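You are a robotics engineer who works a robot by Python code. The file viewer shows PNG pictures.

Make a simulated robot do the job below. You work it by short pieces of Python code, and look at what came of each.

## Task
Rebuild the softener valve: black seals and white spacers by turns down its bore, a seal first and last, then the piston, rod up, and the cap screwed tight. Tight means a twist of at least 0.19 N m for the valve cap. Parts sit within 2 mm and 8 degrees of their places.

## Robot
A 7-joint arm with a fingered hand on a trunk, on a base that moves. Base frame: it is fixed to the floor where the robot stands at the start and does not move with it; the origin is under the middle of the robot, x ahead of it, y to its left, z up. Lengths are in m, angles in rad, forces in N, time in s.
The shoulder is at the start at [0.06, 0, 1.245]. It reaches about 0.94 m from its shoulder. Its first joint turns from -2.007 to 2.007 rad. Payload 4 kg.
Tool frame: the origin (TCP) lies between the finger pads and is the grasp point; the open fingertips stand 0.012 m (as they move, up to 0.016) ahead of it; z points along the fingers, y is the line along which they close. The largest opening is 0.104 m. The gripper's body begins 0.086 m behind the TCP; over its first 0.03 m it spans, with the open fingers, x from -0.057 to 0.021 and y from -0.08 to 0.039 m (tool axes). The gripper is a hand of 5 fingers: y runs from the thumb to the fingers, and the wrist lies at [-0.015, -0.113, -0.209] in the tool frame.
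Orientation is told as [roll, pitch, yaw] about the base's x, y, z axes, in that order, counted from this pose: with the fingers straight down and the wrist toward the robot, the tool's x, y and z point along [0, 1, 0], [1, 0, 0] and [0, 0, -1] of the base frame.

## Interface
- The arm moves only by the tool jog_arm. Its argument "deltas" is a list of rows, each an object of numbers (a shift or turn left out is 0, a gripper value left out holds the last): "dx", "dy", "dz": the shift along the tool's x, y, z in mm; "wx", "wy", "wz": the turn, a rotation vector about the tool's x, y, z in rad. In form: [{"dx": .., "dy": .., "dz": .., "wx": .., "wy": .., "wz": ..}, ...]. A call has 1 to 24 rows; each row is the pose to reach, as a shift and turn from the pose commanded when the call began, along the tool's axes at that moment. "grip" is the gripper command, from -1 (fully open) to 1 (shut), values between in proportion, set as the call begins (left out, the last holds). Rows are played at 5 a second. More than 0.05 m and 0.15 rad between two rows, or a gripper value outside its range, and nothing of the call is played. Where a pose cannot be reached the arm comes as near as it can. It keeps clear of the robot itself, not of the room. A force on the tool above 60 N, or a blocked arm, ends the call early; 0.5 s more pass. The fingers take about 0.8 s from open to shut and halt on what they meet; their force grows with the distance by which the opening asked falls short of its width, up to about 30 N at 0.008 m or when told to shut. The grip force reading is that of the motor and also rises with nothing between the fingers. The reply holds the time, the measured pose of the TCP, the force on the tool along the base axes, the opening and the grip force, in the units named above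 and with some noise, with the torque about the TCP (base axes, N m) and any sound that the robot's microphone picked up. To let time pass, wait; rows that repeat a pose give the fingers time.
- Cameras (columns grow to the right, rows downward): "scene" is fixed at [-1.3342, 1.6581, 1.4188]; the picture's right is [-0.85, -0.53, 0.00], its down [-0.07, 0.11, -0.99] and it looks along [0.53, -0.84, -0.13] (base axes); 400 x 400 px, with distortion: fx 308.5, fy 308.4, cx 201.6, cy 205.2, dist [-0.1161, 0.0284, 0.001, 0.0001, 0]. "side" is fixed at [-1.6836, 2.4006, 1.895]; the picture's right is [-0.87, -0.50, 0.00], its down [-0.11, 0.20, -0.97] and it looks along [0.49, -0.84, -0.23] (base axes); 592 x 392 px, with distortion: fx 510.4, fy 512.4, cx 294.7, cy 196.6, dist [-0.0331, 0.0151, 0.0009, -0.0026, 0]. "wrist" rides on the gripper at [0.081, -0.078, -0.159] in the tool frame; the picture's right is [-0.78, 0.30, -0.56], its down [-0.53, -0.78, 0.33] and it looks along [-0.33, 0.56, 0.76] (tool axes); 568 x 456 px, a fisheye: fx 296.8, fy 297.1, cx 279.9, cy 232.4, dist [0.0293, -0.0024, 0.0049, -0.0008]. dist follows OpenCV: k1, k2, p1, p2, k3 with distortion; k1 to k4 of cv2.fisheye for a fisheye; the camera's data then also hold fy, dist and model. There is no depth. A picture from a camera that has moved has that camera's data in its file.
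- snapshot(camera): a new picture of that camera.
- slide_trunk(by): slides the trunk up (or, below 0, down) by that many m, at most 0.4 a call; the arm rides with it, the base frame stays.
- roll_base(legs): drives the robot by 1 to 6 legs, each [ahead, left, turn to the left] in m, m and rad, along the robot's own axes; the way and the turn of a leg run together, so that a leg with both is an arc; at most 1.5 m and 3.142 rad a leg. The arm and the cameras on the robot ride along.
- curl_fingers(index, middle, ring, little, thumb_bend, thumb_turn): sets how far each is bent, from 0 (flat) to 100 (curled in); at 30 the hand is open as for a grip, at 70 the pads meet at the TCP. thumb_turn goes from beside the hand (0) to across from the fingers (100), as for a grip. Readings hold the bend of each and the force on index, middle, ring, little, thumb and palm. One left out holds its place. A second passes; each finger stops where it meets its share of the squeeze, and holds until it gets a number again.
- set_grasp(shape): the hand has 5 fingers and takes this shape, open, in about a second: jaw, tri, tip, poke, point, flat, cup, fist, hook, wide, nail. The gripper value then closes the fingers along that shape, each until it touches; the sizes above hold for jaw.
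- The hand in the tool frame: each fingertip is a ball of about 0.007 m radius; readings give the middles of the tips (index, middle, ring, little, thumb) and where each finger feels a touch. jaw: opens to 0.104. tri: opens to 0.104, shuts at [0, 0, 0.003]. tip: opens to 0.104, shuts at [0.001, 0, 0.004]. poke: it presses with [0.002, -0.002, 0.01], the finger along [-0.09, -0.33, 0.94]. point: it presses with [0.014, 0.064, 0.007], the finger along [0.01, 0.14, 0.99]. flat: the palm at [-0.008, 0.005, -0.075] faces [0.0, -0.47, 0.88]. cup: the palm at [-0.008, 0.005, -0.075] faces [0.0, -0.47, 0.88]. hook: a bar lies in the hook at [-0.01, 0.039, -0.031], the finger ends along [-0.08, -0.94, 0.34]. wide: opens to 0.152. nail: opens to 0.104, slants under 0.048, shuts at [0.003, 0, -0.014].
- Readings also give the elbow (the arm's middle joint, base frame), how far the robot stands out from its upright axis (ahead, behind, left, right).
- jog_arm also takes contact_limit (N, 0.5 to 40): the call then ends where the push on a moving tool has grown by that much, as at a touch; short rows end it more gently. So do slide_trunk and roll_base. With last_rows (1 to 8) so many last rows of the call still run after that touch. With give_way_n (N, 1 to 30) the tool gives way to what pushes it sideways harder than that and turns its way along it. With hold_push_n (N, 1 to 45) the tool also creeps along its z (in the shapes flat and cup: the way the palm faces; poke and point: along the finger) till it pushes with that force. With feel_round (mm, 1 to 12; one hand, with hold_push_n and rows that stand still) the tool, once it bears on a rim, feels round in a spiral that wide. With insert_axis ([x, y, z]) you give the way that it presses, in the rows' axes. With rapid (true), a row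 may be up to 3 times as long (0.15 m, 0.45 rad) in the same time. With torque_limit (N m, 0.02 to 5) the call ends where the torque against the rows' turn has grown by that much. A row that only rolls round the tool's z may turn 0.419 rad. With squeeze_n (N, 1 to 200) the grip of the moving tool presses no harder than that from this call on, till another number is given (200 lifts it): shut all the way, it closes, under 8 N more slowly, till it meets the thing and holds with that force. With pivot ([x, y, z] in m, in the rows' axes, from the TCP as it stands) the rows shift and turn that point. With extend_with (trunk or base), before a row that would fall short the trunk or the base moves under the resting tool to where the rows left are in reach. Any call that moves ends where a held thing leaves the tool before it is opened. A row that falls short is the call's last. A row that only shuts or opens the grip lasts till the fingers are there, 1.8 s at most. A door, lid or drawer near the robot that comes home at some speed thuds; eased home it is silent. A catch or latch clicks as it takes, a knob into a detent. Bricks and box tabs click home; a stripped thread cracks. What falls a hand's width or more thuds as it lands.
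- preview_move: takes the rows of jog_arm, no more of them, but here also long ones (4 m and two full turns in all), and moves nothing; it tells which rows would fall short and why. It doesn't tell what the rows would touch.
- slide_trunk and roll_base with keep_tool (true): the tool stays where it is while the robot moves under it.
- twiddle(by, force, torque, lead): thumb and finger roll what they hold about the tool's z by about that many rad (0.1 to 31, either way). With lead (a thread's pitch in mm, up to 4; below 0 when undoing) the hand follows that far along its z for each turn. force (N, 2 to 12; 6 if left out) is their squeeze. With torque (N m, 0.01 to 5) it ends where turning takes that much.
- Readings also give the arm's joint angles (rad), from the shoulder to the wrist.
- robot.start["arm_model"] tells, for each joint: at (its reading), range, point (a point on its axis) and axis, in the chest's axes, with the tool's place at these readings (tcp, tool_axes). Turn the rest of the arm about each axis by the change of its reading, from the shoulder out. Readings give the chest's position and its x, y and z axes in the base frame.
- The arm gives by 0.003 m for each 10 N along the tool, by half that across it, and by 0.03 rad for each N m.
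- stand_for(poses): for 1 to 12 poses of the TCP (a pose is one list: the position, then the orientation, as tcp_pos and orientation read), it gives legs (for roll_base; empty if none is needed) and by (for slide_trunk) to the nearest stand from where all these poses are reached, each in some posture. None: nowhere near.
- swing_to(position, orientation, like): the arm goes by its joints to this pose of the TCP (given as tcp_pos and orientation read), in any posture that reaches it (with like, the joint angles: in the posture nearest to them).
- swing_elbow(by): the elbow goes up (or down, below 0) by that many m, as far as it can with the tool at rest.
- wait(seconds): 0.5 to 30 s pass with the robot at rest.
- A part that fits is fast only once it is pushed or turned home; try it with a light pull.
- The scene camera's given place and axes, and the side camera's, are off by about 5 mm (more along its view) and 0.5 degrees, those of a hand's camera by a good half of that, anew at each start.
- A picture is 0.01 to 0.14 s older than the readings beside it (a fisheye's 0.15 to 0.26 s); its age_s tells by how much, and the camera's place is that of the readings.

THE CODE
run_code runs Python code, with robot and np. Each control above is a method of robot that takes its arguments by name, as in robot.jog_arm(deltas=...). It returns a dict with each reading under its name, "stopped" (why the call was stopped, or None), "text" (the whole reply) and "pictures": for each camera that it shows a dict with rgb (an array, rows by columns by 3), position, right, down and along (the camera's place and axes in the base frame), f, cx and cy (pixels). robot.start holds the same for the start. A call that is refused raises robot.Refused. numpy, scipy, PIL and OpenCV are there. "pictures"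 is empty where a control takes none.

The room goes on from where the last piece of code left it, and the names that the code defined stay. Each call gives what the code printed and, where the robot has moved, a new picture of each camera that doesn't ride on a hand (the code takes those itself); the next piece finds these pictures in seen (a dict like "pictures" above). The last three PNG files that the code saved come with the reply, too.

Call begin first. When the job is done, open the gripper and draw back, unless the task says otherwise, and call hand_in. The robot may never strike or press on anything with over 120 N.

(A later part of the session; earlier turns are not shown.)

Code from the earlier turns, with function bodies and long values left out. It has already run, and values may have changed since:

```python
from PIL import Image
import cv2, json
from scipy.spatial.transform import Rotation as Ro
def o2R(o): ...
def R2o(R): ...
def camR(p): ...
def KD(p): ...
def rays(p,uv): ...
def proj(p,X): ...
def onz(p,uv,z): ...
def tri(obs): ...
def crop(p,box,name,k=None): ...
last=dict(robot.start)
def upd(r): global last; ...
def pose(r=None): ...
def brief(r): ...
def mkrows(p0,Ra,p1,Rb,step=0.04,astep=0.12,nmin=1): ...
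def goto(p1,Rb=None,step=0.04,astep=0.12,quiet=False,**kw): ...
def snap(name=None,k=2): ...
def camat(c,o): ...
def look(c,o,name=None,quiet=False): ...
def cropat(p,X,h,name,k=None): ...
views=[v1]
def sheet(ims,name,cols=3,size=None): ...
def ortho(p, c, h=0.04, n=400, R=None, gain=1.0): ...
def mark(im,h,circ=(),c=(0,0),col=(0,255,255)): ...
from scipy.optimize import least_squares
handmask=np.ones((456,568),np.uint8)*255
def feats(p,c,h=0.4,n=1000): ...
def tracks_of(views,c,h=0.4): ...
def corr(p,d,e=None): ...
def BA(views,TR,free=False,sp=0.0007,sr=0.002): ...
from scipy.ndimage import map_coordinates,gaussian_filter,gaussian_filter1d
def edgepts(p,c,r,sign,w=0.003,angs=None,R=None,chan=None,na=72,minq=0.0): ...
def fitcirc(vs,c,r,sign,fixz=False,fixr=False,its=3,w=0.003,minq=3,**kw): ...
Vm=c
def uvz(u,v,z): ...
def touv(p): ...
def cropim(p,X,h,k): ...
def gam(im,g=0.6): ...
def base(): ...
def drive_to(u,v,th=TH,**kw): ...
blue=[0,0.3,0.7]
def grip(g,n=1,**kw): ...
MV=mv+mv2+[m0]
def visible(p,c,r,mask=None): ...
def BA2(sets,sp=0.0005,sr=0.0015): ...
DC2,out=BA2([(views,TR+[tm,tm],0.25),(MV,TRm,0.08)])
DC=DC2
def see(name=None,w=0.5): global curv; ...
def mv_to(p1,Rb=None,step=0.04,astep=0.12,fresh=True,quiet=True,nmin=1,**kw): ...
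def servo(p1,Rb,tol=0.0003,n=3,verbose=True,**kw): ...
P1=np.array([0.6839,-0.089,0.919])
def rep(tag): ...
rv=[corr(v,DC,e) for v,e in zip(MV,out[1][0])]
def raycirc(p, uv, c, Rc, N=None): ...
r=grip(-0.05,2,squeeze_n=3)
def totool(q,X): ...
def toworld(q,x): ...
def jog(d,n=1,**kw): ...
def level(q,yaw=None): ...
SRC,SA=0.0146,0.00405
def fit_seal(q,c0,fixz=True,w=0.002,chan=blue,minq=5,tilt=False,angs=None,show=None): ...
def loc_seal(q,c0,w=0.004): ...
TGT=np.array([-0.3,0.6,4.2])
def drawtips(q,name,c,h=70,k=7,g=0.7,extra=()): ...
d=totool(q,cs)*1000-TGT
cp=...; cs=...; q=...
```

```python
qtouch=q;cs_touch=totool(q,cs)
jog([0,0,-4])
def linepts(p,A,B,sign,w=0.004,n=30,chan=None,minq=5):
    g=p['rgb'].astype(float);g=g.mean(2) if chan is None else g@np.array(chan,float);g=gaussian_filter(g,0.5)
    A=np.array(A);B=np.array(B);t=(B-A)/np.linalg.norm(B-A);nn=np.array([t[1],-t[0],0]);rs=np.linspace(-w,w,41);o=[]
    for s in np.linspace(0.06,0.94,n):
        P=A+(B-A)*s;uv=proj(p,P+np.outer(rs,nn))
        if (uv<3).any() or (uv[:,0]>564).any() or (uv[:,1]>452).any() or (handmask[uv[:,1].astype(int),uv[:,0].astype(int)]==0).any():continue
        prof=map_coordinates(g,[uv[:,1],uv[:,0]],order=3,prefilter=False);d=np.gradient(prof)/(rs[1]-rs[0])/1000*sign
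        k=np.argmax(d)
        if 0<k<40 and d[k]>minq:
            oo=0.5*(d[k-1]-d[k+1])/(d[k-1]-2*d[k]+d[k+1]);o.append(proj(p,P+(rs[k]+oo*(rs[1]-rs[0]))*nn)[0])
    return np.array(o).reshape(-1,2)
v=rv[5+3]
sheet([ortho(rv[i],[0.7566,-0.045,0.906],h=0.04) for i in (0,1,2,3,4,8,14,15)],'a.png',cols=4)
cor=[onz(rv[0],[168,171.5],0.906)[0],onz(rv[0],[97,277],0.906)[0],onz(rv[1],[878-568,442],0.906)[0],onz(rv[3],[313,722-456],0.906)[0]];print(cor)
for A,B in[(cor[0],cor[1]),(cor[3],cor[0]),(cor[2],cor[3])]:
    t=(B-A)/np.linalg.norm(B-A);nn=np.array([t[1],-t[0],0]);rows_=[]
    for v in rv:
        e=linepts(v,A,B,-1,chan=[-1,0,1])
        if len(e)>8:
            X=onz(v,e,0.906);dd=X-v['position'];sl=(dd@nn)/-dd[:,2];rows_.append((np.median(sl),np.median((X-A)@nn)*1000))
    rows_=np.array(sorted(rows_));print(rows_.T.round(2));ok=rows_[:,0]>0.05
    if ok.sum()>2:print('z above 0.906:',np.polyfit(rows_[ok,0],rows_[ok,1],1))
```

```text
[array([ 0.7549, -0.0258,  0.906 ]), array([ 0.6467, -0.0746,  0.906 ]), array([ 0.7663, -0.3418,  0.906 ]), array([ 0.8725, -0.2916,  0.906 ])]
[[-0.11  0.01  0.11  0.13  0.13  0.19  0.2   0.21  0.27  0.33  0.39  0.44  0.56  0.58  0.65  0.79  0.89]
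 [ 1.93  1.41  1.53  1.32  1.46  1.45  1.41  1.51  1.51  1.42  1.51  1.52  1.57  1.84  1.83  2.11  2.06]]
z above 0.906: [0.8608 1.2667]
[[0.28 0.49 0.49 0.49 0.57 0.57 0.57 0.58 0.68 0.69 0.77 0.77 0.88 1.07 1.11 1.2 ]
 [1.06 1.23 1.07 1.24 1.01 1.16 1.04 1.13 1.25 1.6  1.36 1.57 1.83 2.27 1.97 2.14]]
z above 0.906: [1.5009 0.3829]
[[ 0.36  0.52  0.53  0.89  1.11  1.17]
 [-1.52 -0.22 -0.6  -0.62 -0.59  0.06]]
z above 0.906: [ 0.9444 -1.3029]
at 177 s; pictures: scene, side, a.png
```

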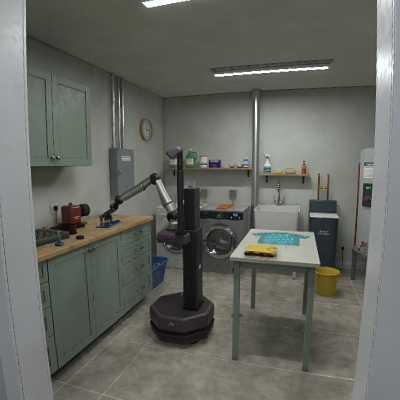

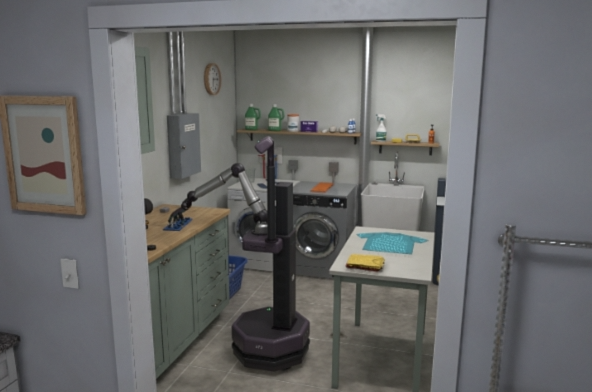

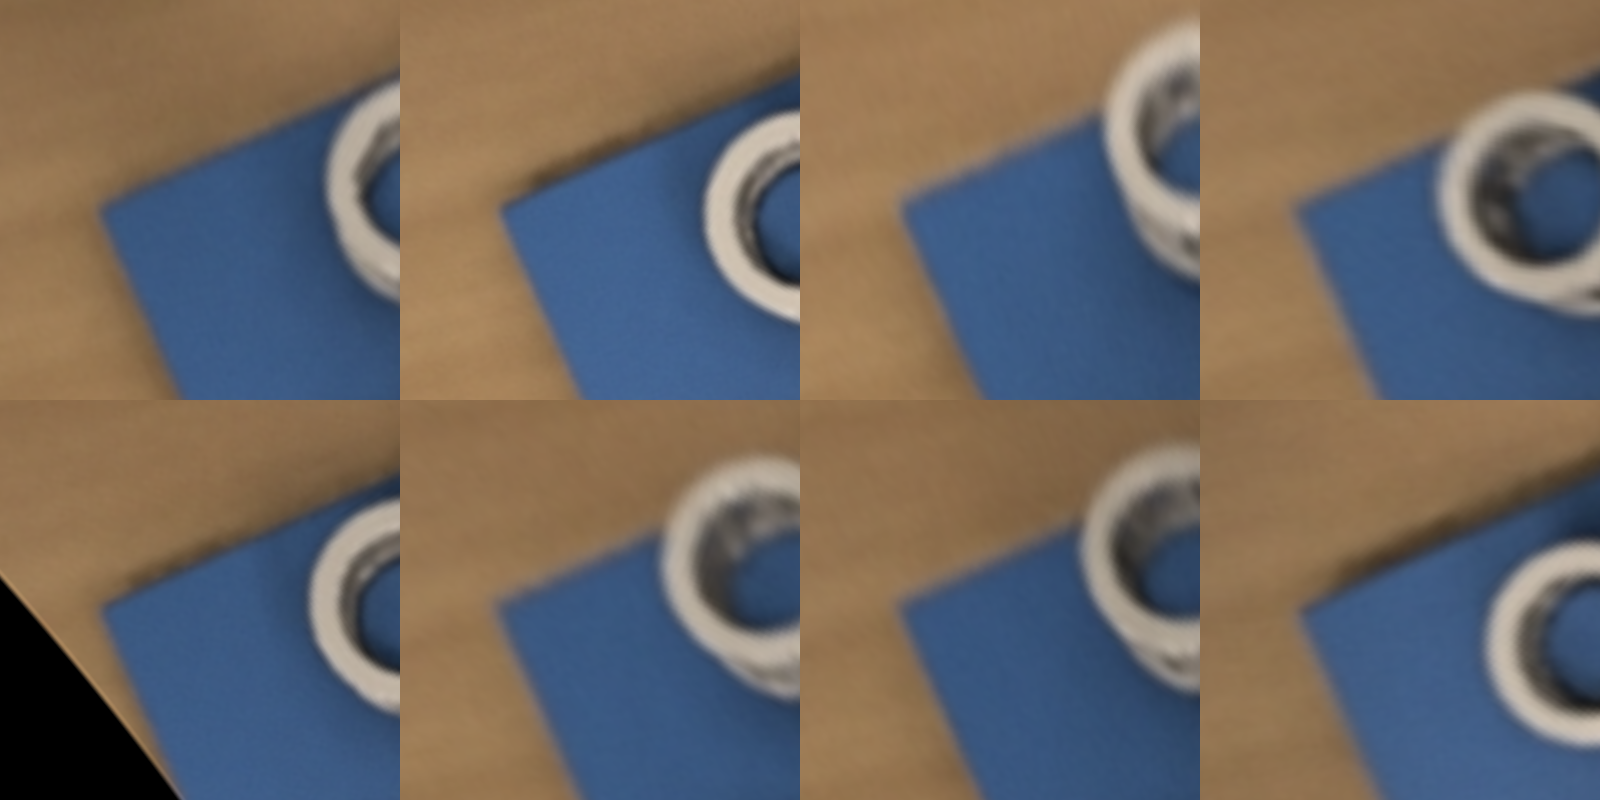

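```python
TGT=np.array([-0.3,0.6,5.0])
for i in range(4):
    q=see();cp,cs=loc_seal(q,cp);d=totool(q,cs)*1000-TGT
    if np.abs(d[:2]).max()<0.6 and abs(d[2])<0.5:break
    jog(d*0.9)
s_pre=totool(q,cs)
r=grip(1,1,squeeze_n=3);print(r['text'])
q=see();print(last['text'])
c,m,n,t=fit_seal(q,toworld(q,s_pre),show='b.png');print(totool(q,c)*1000,m,n)
c,m,n,t=fit_seal(q,c,fixz=False,tilt=True);print(totool(q,c)*1000,m,n,t)
drawtips(q,'a.png',cs)
```

```text
peg(tool) [0.59 0.19 5.11] seal [0.41 0.56 6.71] free [0.41 0.56 6.71] worldz 0.9184 res 0.05 0.1 72 61
   peg(tool) [-0.63 -0.    3.78] seal [-0.76  0.44  5.38] free [-0.91  0.56  5.68] worldz 0.9186 res 0.08 0.08 72 66
clock: 180.1
tcp_pos: [0.6829, -0.0882, 0.9237]
orientation: [0.0, 0.001, 0.42]
wrist_force: [-0.1, 0.2, 0.1]
mean force: [0.1, 0.4, 0.12]
moment: [0.03, 0.03, -0.04]
width: 0.0313
grasp_force: 2.3
shape: tri
bend: [59.0, 58.0, 97.0, 99.0, 57.0, 100.0]
finger forces: [1.6, 1.7, 0.0, 0.1, 3.2, 0.0]
fingertips: [[0.0095, 0.0208, 0.0042], [-0.0089, 0.0221, 0.0046], [-0.025, -0.0069, -0.0588], [-0.0362, -0.0086, -0.0651], [0.0008, -0.0249, 0.0035]]
touch: [[0.0049, 0.0165, 0.0046], [-0.006, 0.0171, 0.0042], -, -, [0.0, -0.0179, 0.0024]]
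joint angles: [0.185, 0.536, 0.445, 1.607, -0.501, 0.426, 0.36]
elbow: [0.3316, -0.3193, 1.3051]
joints allow a turn about the tool's z of: [2.443, -2.269]
trunk travel left (down, up): [-0.585, 0.405]
robot x, y, heading: [0.0947, -0.3497, 0.262]
stands out: [0.697, 0.276, 0.276, 0.276]
chest position: [0.0962, -0.3451, 1.0054]
chest axes: [[0.9673, 0.2536, -0.0016], [-0.2536, 0.9673, -0.0007], [0.0014, 0.0011, 1.0]]
clock: 180.6
tcp_pos: [0.683, -0.0882, 0.9238]
orientation: [0.0, 0.001, 0.42]
wrist_force: [0.1, 0.0, 0.3]
mean force: [-0.07, 0.38, -0.15]
moment: [0.01, 0.01, 0.0]
width: 0.0311
grasp_force: 3.1
shape: tri
bend: [59.0, 58.0, 98.0, 99.0, 57.0, 100.0]
finger forces: [1.6, 1.6, 0.0, 0.1, 3.2, 0.1]
fingertips: [[0.0095, 0.0208, 0.0042], [-0.0089, 0.0221, 0.0046], [-0.0248, -0.0057, -0.0601], [-0.0362, -0.0071, -0.066], [0.0008, -0.0249, 0.0035]]
touch: [[0.0056, 0.0156, 0.0042], [-0.0054, 0.0175, 0.0039], -, -, [-0.0004, -0.0188, 0.0032]]
joint angles: [0.185, 0.536, 0.445, 1.607, -0.501, 0.426, 0.36]
elbow: [0.3316, -0.3193, 1.3051]
trunk travel left (down, up): [-0.585, 0.405]
robot x, y, heading: [0.0947, -0.3497, 0.262]
stands out: [0.697, 0.276, 0.276, 0.276]
chest position: [0.0962, -0.3451, 1.0054]
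chest axes: [[0.9673, 0.2536, -0.0016], [-0.2536, 0.9673, -0.0007], [0.0014, 0.0011, 1.0]]
b.png box (222, 242, 322, 342) k 8
[-0.4643 -1.3785  5.3756] 0.11521618840322186 53
[-0.6277 -1.1865  5.7595] 0.10834236865345802 53 [-0.8767 -0.1403]
a.png box (203, 220, 343, 360) k 7
at 181 s; pictures: scene, side, b.png, a.png
```

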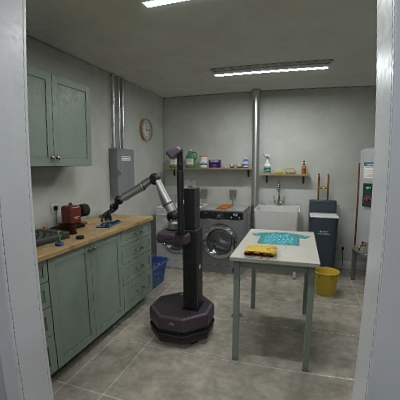

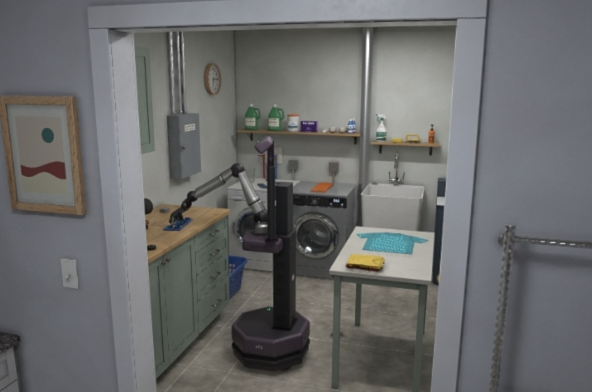

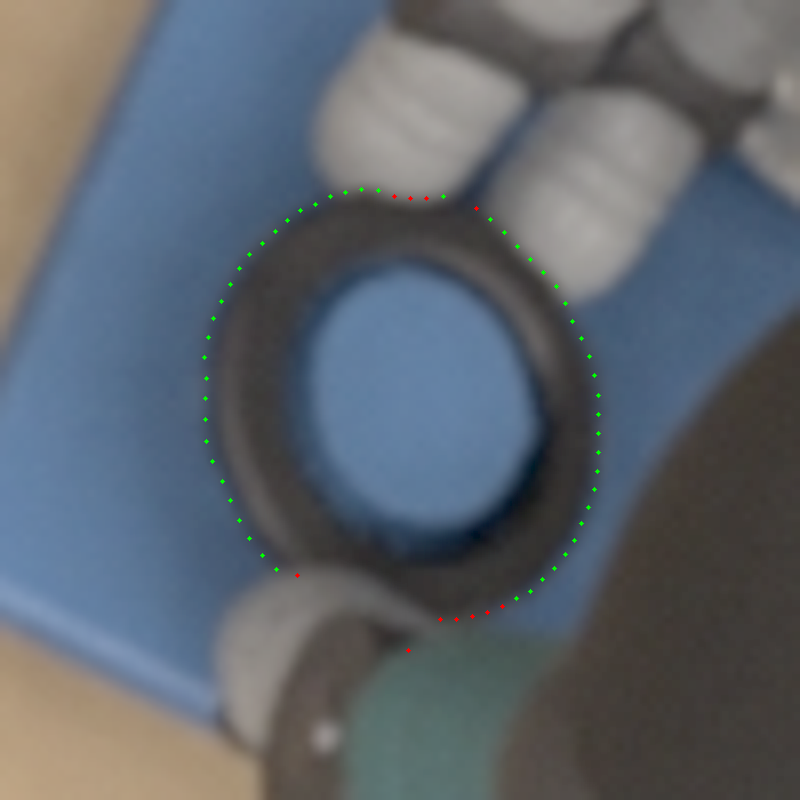

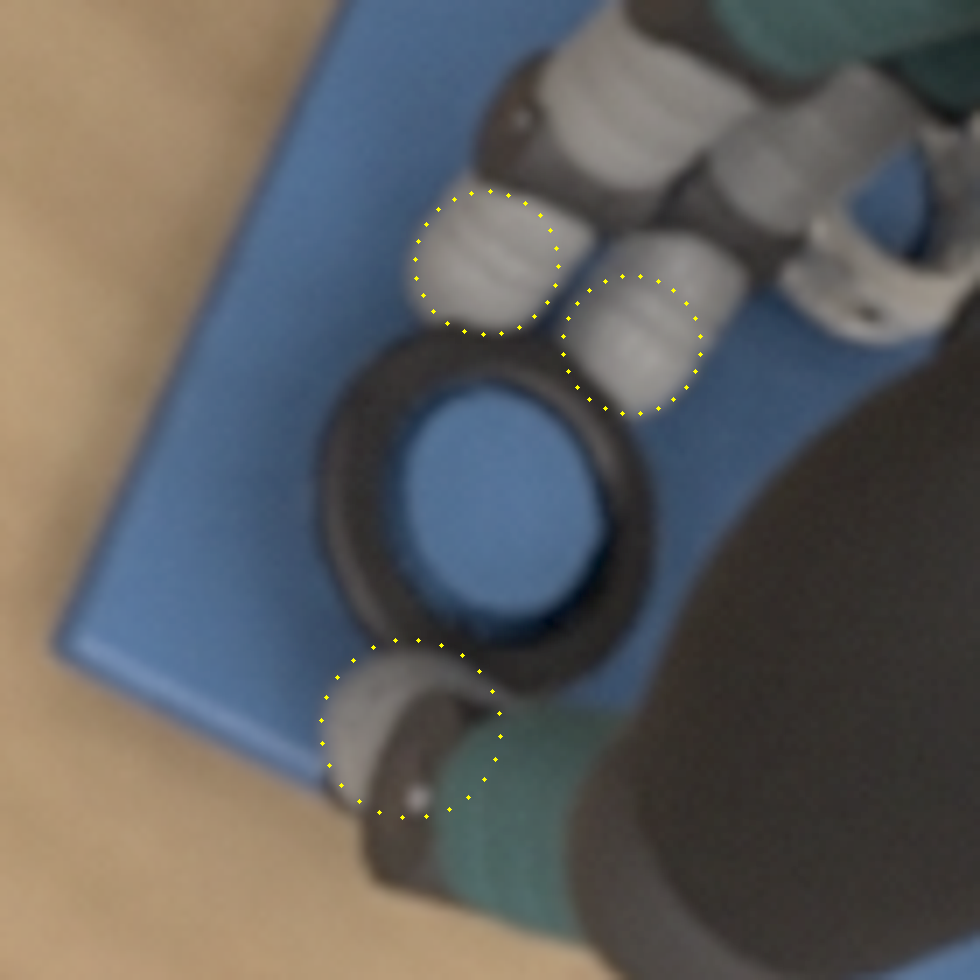

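```python
def held(q,x0,tag='',**kw):
    c,m,n,t=fit_seal(q,toworld(q,x0),**kw);c2,m2,n2,t2=fit_seal(q,c,fixz=False,tilt=True,**{k:v for k,v in kw.items() if k!='show'})
    print(tag,'ring(tool)',(totool(q,c)*1000).round(2),'free',(totool(q,c2)*1000).round(2),'tilt',t2.round(1),'res',round(m,2),n,'w',last['width'],'ff',last['finger forces'])
    return totool(q,c)
h=held(q,s_pre,'on post')
jog([0,0,-2.5]);q=see();h=held(q,h,'lifted')
r=grip(1,2,squeeze_n=1.2);q=see();h=held(q,h,'soft')
r=grip(0.2,1);q=see();print(last['fingertips']);cp,cs=loc_seal(q,cp)
print('shift',((totool(q,cs)-h)*1000).round(2))
```

```text
on post ring(tool) [-0.46 -1.38  5.38] free [-0.63 -1.19  5.76] tilt [-0.9 -0.1] res 0.12 53 w 0.0311 ff [1.6, 1.6, 0.0, 0.1, 3.2, 0.1]
lifted ring(tool) [-0.48 -1.4   5.38] free [-0.68 -1.18  5.82] tilt [-1.3  0. ] res 0.1 54 w 0.0311 ff [1.6, 1.6, 0.0, 0.1, 3.1, 0.0]
soft ring(tool) [-0.03 -1.91  5.37] free [-0.7  -1.22  6.83] tilt [-1.7 -0.3] res 0.09 54 w 0.0308 ff [1.0, 1.2, 0.0, 0.0, 1.9, 0.0]
[[0.0083, 0.0287, 0.004], [-0.0084, 0.0285, 0.0041], [-0.0252, -0.0065, -0.0548], [-0.0362, -0.0078, -0.0621], [0.0002, -0.029, 0.0032]]
   peg(tool) [-2.    0.18  7.25] seal [-1.2  -0.46  8.85] free [-0.35 -1.4   7.09] worldz 0.917 res 0.07 0.2 72 52
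shift [-1.17  1.45  3.47]
at 185 s; pictures: scene, side
```

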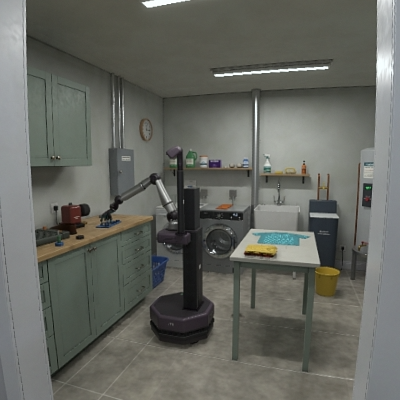

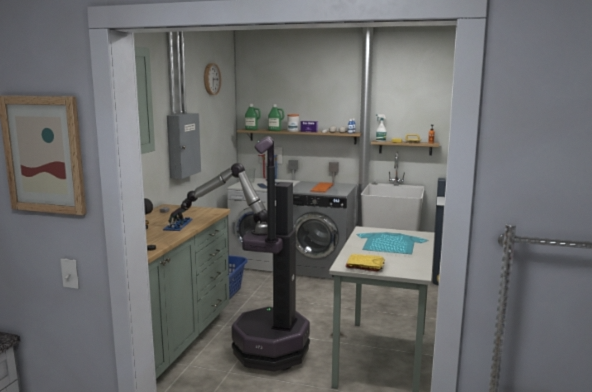

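```python
def free_seal(q,x0,tag=''):
    c,m,n,t=fit_seal(q,toworld(q,x0),fixz=False,w=0.003);c,m,n,t=fit_seal(q,c,fixz=False);x=totool(q,c)
    _,_,_,t=fit_seal(q,c,fixz=False,tilt=True)
    print(tag,'free',(x*1000).round(2),'tilt',t.round(1),'res',round(m,2),n,'w',last['width'],'ff',last['finger forces']);return x
x=free_seal(q,np.array([-0.35,-1.4,7.09])/1000,'rest')
TGT=np.array([-0.6,-0.6,5.4])
for trial in range(2):
    for i in range(4):
        d=x*1000-TGT
        if np.abs(d[:2]).max()<0.6 and abs(d[2])<0.5:break
        jog(d*0.9);q=see();x=free_seal(q,x-d*0.9/1000,' align')
    r=grip(1,1,squeeze_n=2.5);q=see();h=free_seal(q,x,'gripped')
    jog([0,0,-3.5]);q=see();h=free_seal(q,h,'lifted')
    r=grip(0.2,1);q=see();x=free_seal(q,h+[0,0,0.002],'released')
    print('shift',((x-h)*1000).round(2))
drawtips(q,'a.png',toworld(q,x))
```

```text
rest free [-0.35 -1.4   7.09] tilt [ 0.9 -0.2] res 0.09 57 w 0.0422 ff [0.0, 0.0, 0.0, 0.0, 0.1, 0.0]
 align free [-0.71 -0.42  6.43] tilt [ 0.5 -0.8] res 0.09 53 w 0.0422 ff [0.0, 0.0, 0.0, 0.0, 0.1, 0.0]
 align free [-1.16 -0.59  5.7 ] tilt [ 0.5 -0.5] res 0.09 54 w 0.0422 ff [0.0, 0.1, 0.0, 0.0, 0.0, 0.1]
gripped free [-2.45  0.33  7.14] tilt [1.9 1. ] res 0.11 53 w 0.0339 ff [0.5, 1.7, 0.1, 0.1, 2.0, 0.0]
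lifted free [-3.08  0.99  8.38] tilt [2.7 1.9] res 0.14 48 w 0.0339 ff [0.4, 1.7, 0.1, 0.1, 2.0, 0.0]
released free [-1.53 -0.44  9.05] tilt [ 0.7 -0. ] res 0.08 62 w 0.0417 ff [0.1, 0.0, 0.1, 0.0, 0.0, 0.1]
shift [ 1.55 -1.43  0.67]
 align free [-0.68  0.32  5.99] tilt [ 1.7 -0.2] res 0.1 55 w 0.0417 ff [0.0, 0.0, 0.0, 0.0, 0.0, 0.0]
 align free [-0.98 -1.65  5.61] tilt [0.1 0.2] res 0.12 57 w 0.0417 ff [0.1, 0.0, 0.0, 0.1, 0.0, 0.0]
 align free [-0.19 -0.78  5.89] tilt [ 1.9 -0.3] res 0.07 53 w 0.0417 ff [0.0, 0.0, 0.1, 0.0, 0.0, 0.1]
gripped free [ 0.18 -0.74  6.11] tilt [1.1 0.4] res 0.08 54 w 0.0302 ff [0.5, 1.8, 0.0, 0.0, 2.4, 0.0]
lifted free [-0.22 -0.27  7.12] tilt [1.1 0.9] res 0.1 55 w 0.0301 ff [0.6, 1.8, 0.1, 0.0, 2.4, 0.0]
released free [ 0.74 -1.    8.47] tilt [ 1.5 -0.5] res 0.13 62 w 0.0402 ff [0.0, 0.0, 0.0, 0.1, 0.1, 0.0]
shift [ 0.96 -0.73  1.34]
a.png box (198, 221, 338, 361) k 7
at 199 s; pictures: scene, side, a.png
```

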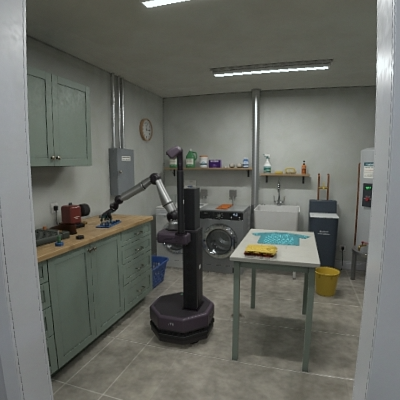

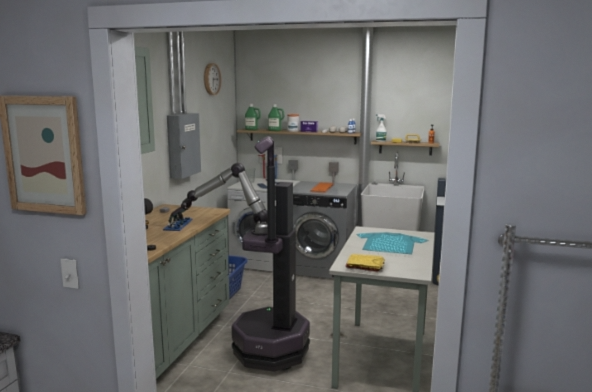

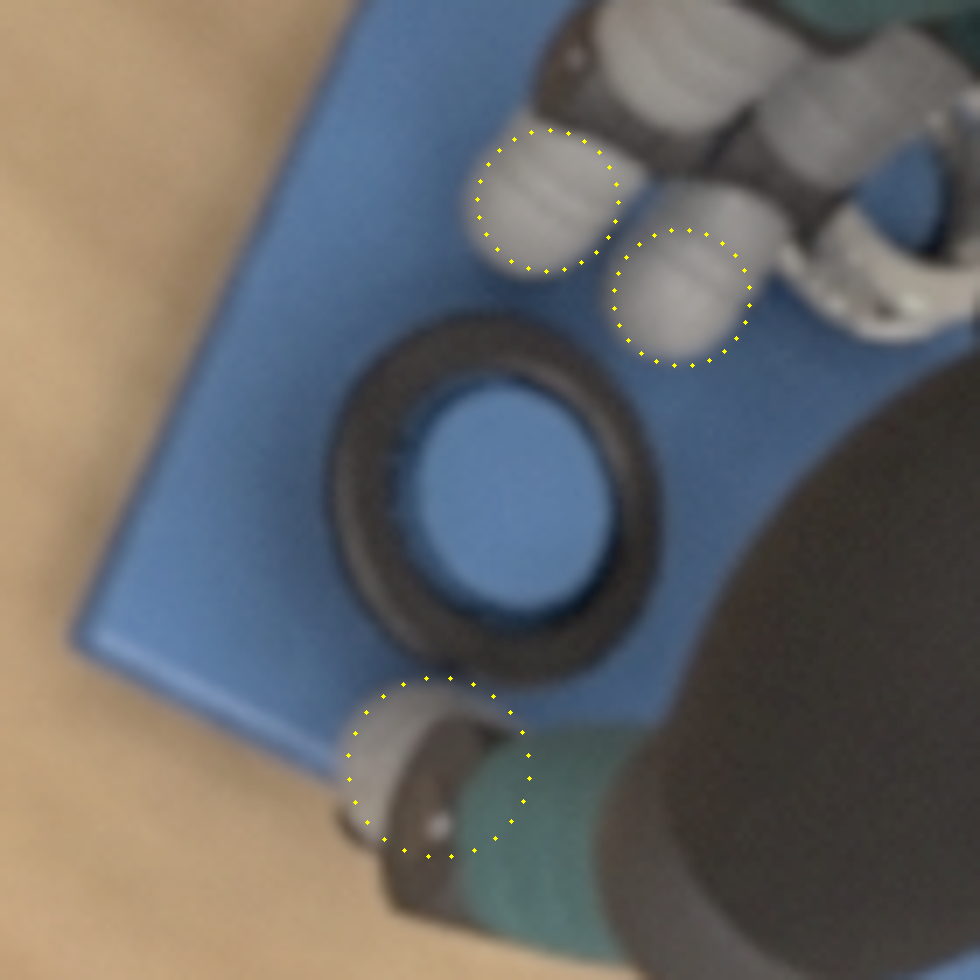

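```python
grip(0.02,1);q=see();x=free_seal(q,x,'open')
TGT=np.array([-0.3,-0.7,5.3])
for i in range(5):
    d=x*1000-TGT
    if np.abs(d[:2]).max()<0.6 and abs(d[2])<0.5:break
    jog(d*0.85);q=see();x=free_seal(q,x-d*0.85/1000,' align')
xs=[x]
for i in range(2): q=see();xs.append(free_seal(q,x,' again'))
cp,cs=loc_seal(q,toworld(q,x)+[0,0,0.0016],w=0.002)
s_pre=np.mean(xs,0);print(s_pre)
r=grip(1,1,squeeze_n=3);q=see();h=held(q,s_pre,'gripped')
jog([0,0,-12],n=3);q=see();h=held(q,h,'lifted')
jog([0,-50,-40],n=4);q=see();h=held(q,h,'over wood',chan=[.33,.33,.33],show='a.png')
```

```text
open free [ 0.76 -1.05  8.47] tilt [ 1.7 -0.2] res 0.12 64 w 0.0487 ff [0.0, 0.0, 0.1, 0.1, 0.0, 0.0]
 align free [-0.24 -1.    5.77] tilt [ 1.3 -0.3] res 0.1 67 w 0.0487 ff [0.1, 0.0, 0.0, 0.0, 0.0, 0.0]
 again free [-0.16 -1.01  5.83] tilt [ 1.2 -0.2] res 0.08 67 w 0.0487 ff [0.0, 0.1, 0.0, 0.0, 0.1, 0.0]
 again free [-0.14 -1.01  5.82] tilt [ 1.1 -0.2] res 0.1 69 w 0.0487 ff [0.0, 0.0, 0.0, 0.0, 0.0, 0.0]
   peg(tool) [-1.64  0.05  5.8 ] seal [-0.93 -0.35  7.4 ] free [-0.14 -1.01  5.82] worldz 0.9165 res 0.05 0.15 72 56
[-0.0002 -0.001   0.0058]
gripped ring(tool) [ 0.44 -0.73  5.81] free [ 0.79 -1.15  5.01] tilt [1.6 0.9] res 0.14 53 w 0.0289 ff [1.2, 2.6, 0.1, 0.0, 3.6, 0.0]
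lifted ring(tool) [ 0.77 -0.85  5.81] free [ 0.76 -1.01  5.73] tilt [1.8 0.9] res 0.19 46 w 0.0287 ff [1.5, 2.5, 0.0, 0.0, 3.6, 0.0]
a.png box (221, 240, 321, 340) k 8
over wood ring(tool) [ 0.49 -0.59  5.81] free [ 0.04 -0.11  7.14] tilt [0.5 1.2] res 0.18 40 w 0.0287 ff [1.4, 2.5, 0.0, 0.0, 3.5, 0.1]
at 208 s; pictures: scene, side, a.png
```

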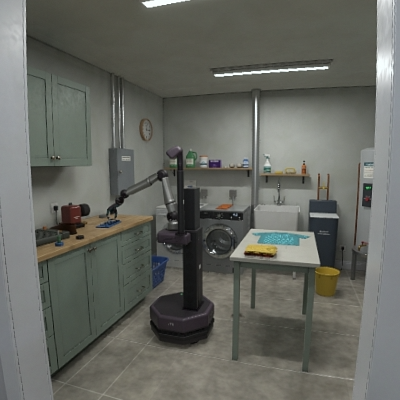

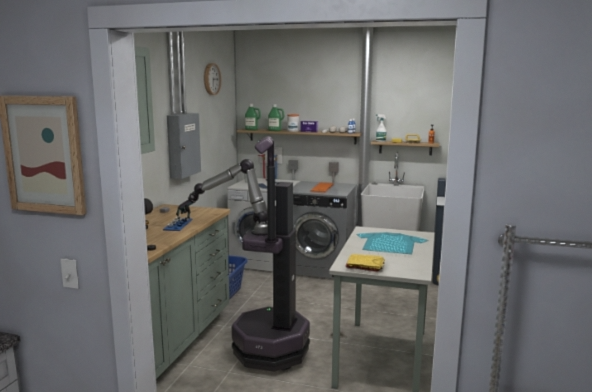

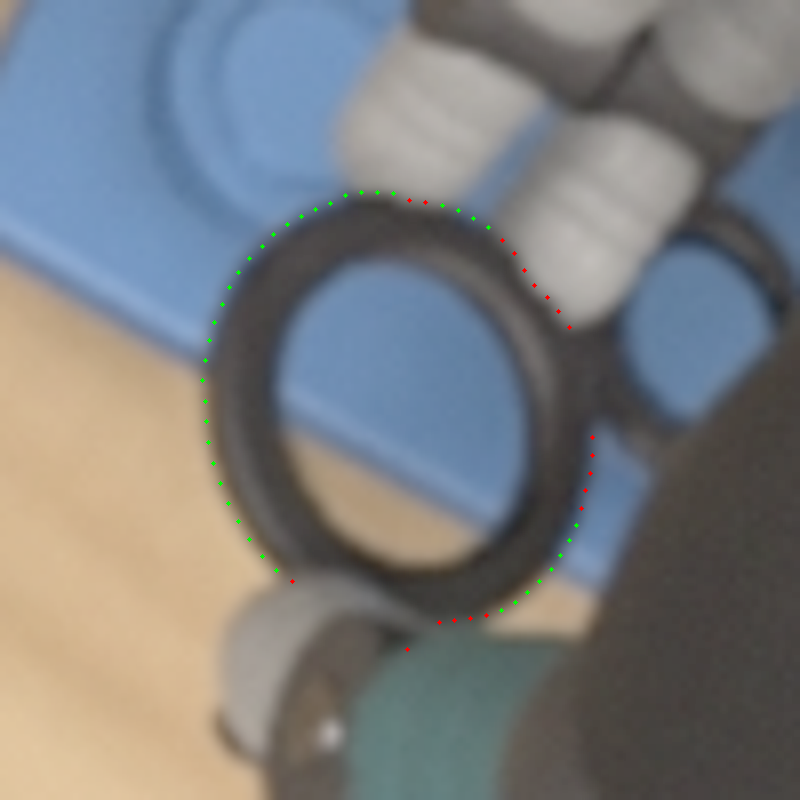

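```python
def fit_hole(q,x0,r0=0.0125,free=False,show=None,chan=None,minq=5,w=0.0025,geom=None):
    c=toworld(q,x0);Rt=q['tR'];Rc=0.0165;a=0.0032;x=np.array(x0,float)
    if geom is not None:Rc,a=geom
    for it in range(3):
        e=edgepts(q,toworld(q,x),r0,-1,w if it==0 else 0.002,chan=chan,minq=minq)
        def f(p):
            return (raycirc(q,e[:,:2],toworld(q,np.r_[p[:2],p[4] if free else x0[2]]),p[2] if geom is None else Rc)-(p[3] if geom is None else a))/0.00015
        s=least_squares(f,np.r_[x[:2],Rc,a,x[2]],loss='cauchy',x_scale=.001);x=np.r_[s.x[:2],s.x[4] if free else x0[2]]
        if geom is None:Rc,a=s.x[2:4]
    if show:
        box,k=cropat(q,toworld(q,x),50,show,8);im=gam(np.array(Image.open(show)),0.6).copy()
        for (u,v),rr in zip(e[:,:2],s.fun): cv2.circle(im,(int((u-box[0]+.5)*k),int((v-box[1]+.5)*k)),2,(0,255,0) if abs(rr)<2 else (255,0,0),-1)
        Image.fromarray(im).save(show)
    print('   hole',(x*1000).round(2),'Rc,a',round(Rc*1000,2),round(a*1000,2),'res',round(np.median(np.abs(s.fun))*.15,2),int((np.abs(s.fun)<2).sum()))
    return x,(Rc,a)
mv_to(uvz(0.56,-0.30,1.10),[0,0,0.42])
drive_to(0.01,-0.36) if False else None
q=see();hh,geom=fit_hole(q,h,show='a.png');held(q,h,'high',chan=[.33,.33,.33]);print(last['joint angles'])
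```

```text
a.png box (222, 241, 322, 341) k 8
   hole [ 0.   -0.77  5.81] Rc,a 16.84 4.18 res 0.04 57
high ring(tool) [ 0.05 -0.85  5.81] free [-0.37 -0.32  7.13] tilt [1.6 0.8] res 0.23 35 w 0.0288 ff [1.3, 2.3, 0.0, 0.0, 3.3, 0.1]
[0.522, 0.136, 0.651, 1.583, -0.058, 0.805, -0.042]
at 210 s; pictures: scene, side, a.png
```

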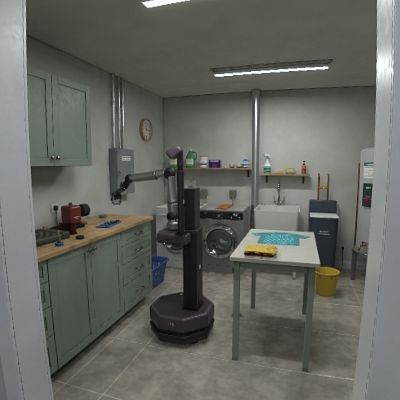

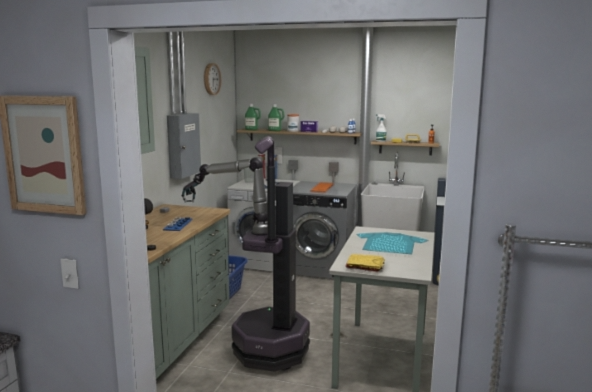

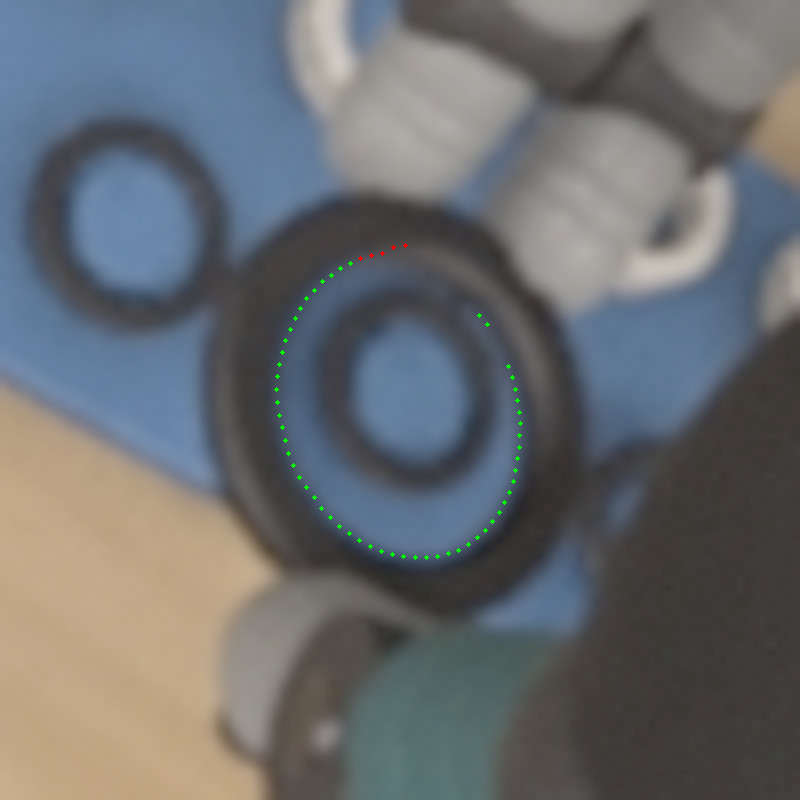

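```python
drive_to(0.01,0.62)
q=see('w.png');hh,geom=fit_hole(q,h,show='a.png');held(q,h,'high',chan=[.33,.33,.33],show='b.png')
print(touv(q['tp']))
for i in range(2):
    q=see(w=2);fit_hole(q,h);held(q,h,'high',chan=[.33,.33,.33])
```

```text
t 215.4 p [0.3804, 0.7885, 1.1003] o [0.001, 0.0, 0.426] F [0.4, -0.1, -0.6] M [0.03, 0.01, -0.03] w 0.0289 gf 2.9 ff [1.3, 2.5, 0.0, 0.0, 3.3, 0.1]  
   | touch: [[0.006, 0.0171, 0.004], [-0.0062, 0.0166, 0.0053], -, -, [-0.0002, -0.0173, 0.0028]]
   base [0.0064 0.6068 0.    ] 0.262
a.png box (222, 241, 322, 341) k 8
   hole [ 0.03 -0.83  5.81] Rc,a 16.54 3.79 res 0.03 72
b.png box (221, 242, 321, 342) k 8
high ring(tool) [ 0.38 -1.45  5.81] free [-0.75 -0.12  7.55] tilt [-0.2  2.4] res 0.22 37 w 0.0289 ff [1.2, 2.5, 0.0, 0.1, 3.4, 0.0]
[0.5622 0.6692 1.1005]
   hole [ 0.3  -0.74  5.81] Rc,a 16.65 3.87 res 0.04 72
high ring(tool) [ 0.62 -1.41  5.81] free [-0.41 -0.17  7.32] tilt [-0.   2.5] res 0.23 35 w 0.0289 ff [1.6, 2.4, 0.1, 0.1, 3.5, 0.0]
   hole [ 0.3  -0.74  5.81] Rc,a 16.66 3.88 res 0.04 72
high ring(tool) [ 0.63 -1.42  5.81] free [-0.42 -0.17  7.34] tilt [-0.1  2.7] res 0.24 35 w 0.0289 ff [1.4, 2.4, 0.0, 0.0, 3.4, 0.0]
at 220 s; pictures: scene, side, w.png, a.png, b.png
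```

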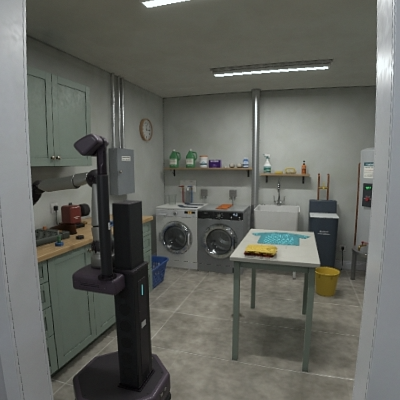

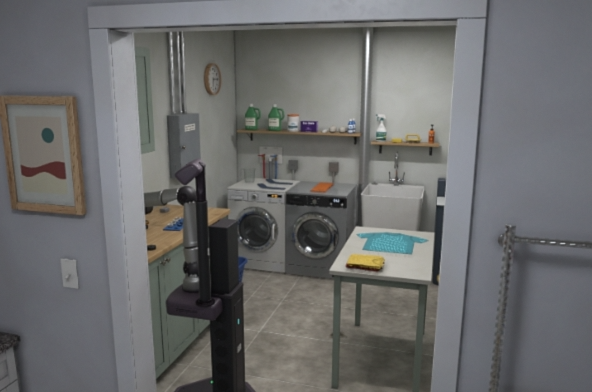

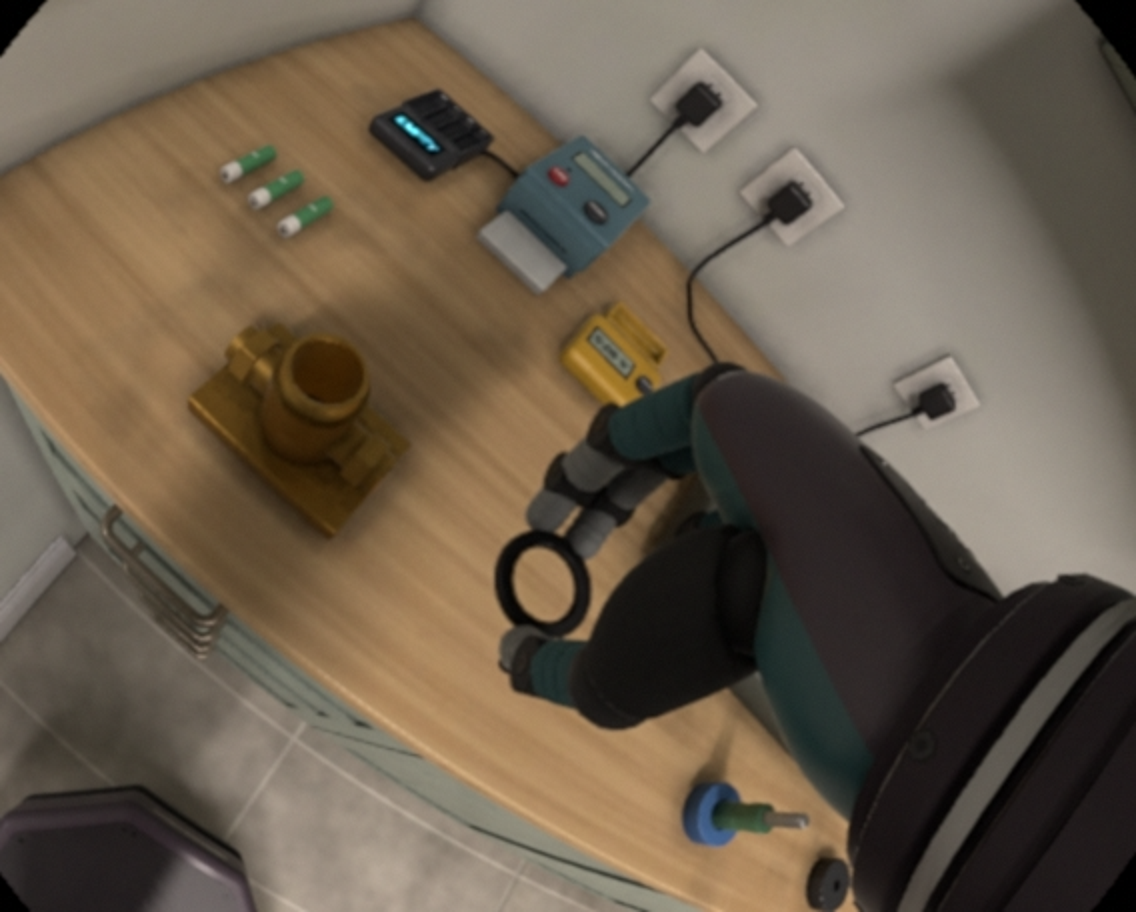

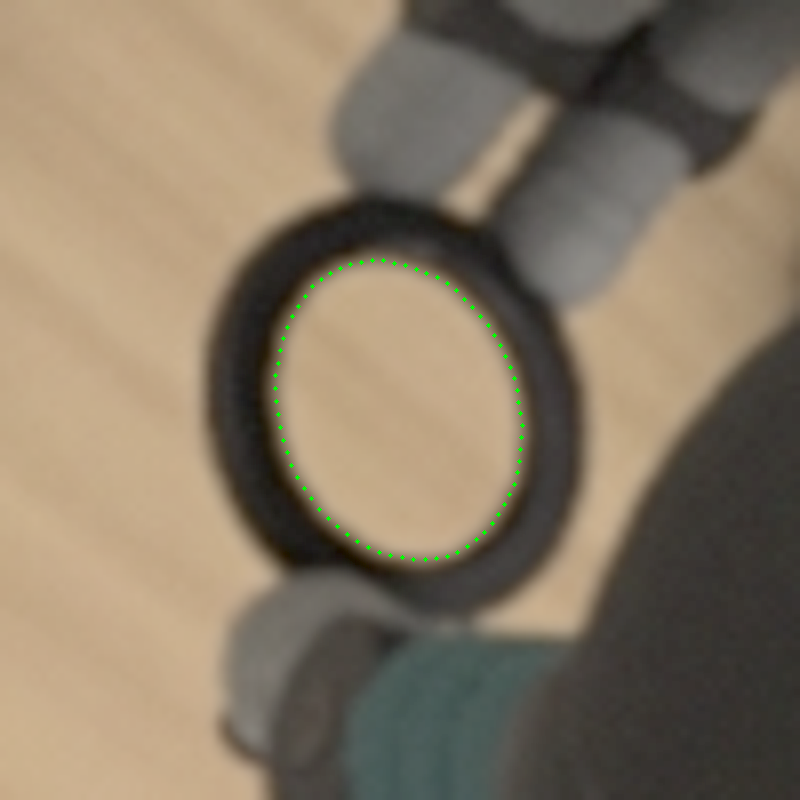

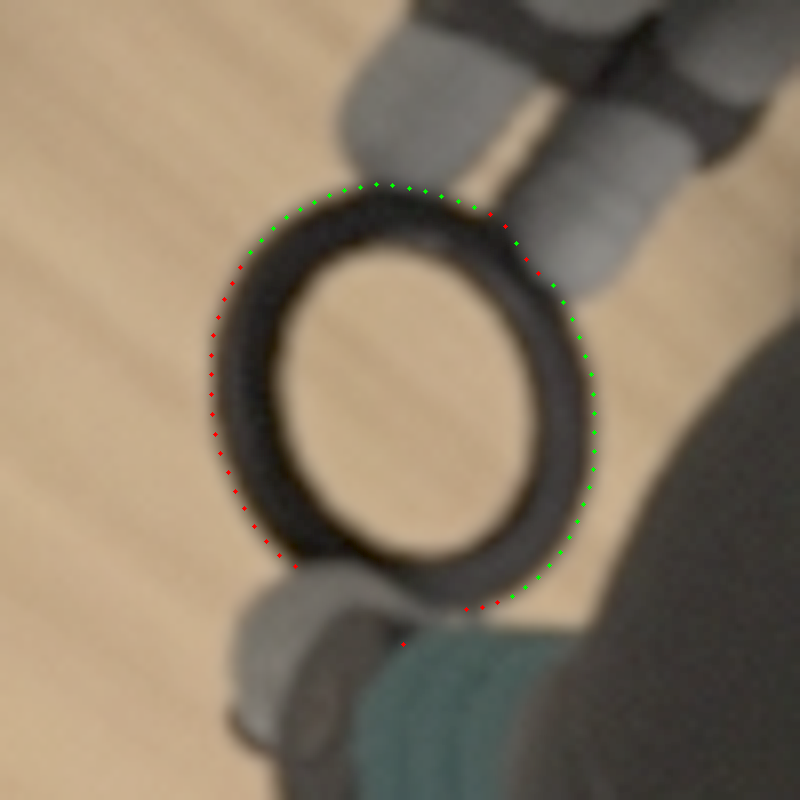

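```python
ZM=0.9822;RM=0.0199
c=onz(q,[329/2,374/2],ZM)[0];print(c)
c,r,m,n=fitcirc([q],c,RM,1,fixz=True,w=0.003);print(c,r,m,n)
Vc=c.copy()
YV=0.55
mv_to(Vc+[0,0,0.075],[0,0,YV]);q=see();print(last['joint angles'])
print(fitcirc([q],Vc,RM,1,fixz=True,w=0.003));cropat(q,Vc,90,'a.png')
mv_to(Vc+[0,0,0.036],[0,0,YV]);q=see('w.png');print(last['joint angles'])
drawtips(q,'b.png',Vc,h=60,k=8,g=0.6,extra=[(Vc,RM,(0,255,255))])
```

```text
[0.4172 0.9186 0.9822]
[0.418  0.9216 0.9822] 0.02005500317618504 0.11472057967859205 64
[0.141, 0.457, 0.602, 1.34, -0.4, 0.785, 0.236]
(array([0.4187, 0.9206, 0.9822]), np.float64(0.02017264516750671), np.float64(0.18226058584029128), 50)
a.png box (136, 216, 316, 396) k 5
[0.134, 0.469, 0.583, 1.426, -0.414, 0.689, 0.258]
b.png box (192, 239, 312, 359) k 8
at 223 s; pictures: scene, side, a.png, w.png, b.png
```

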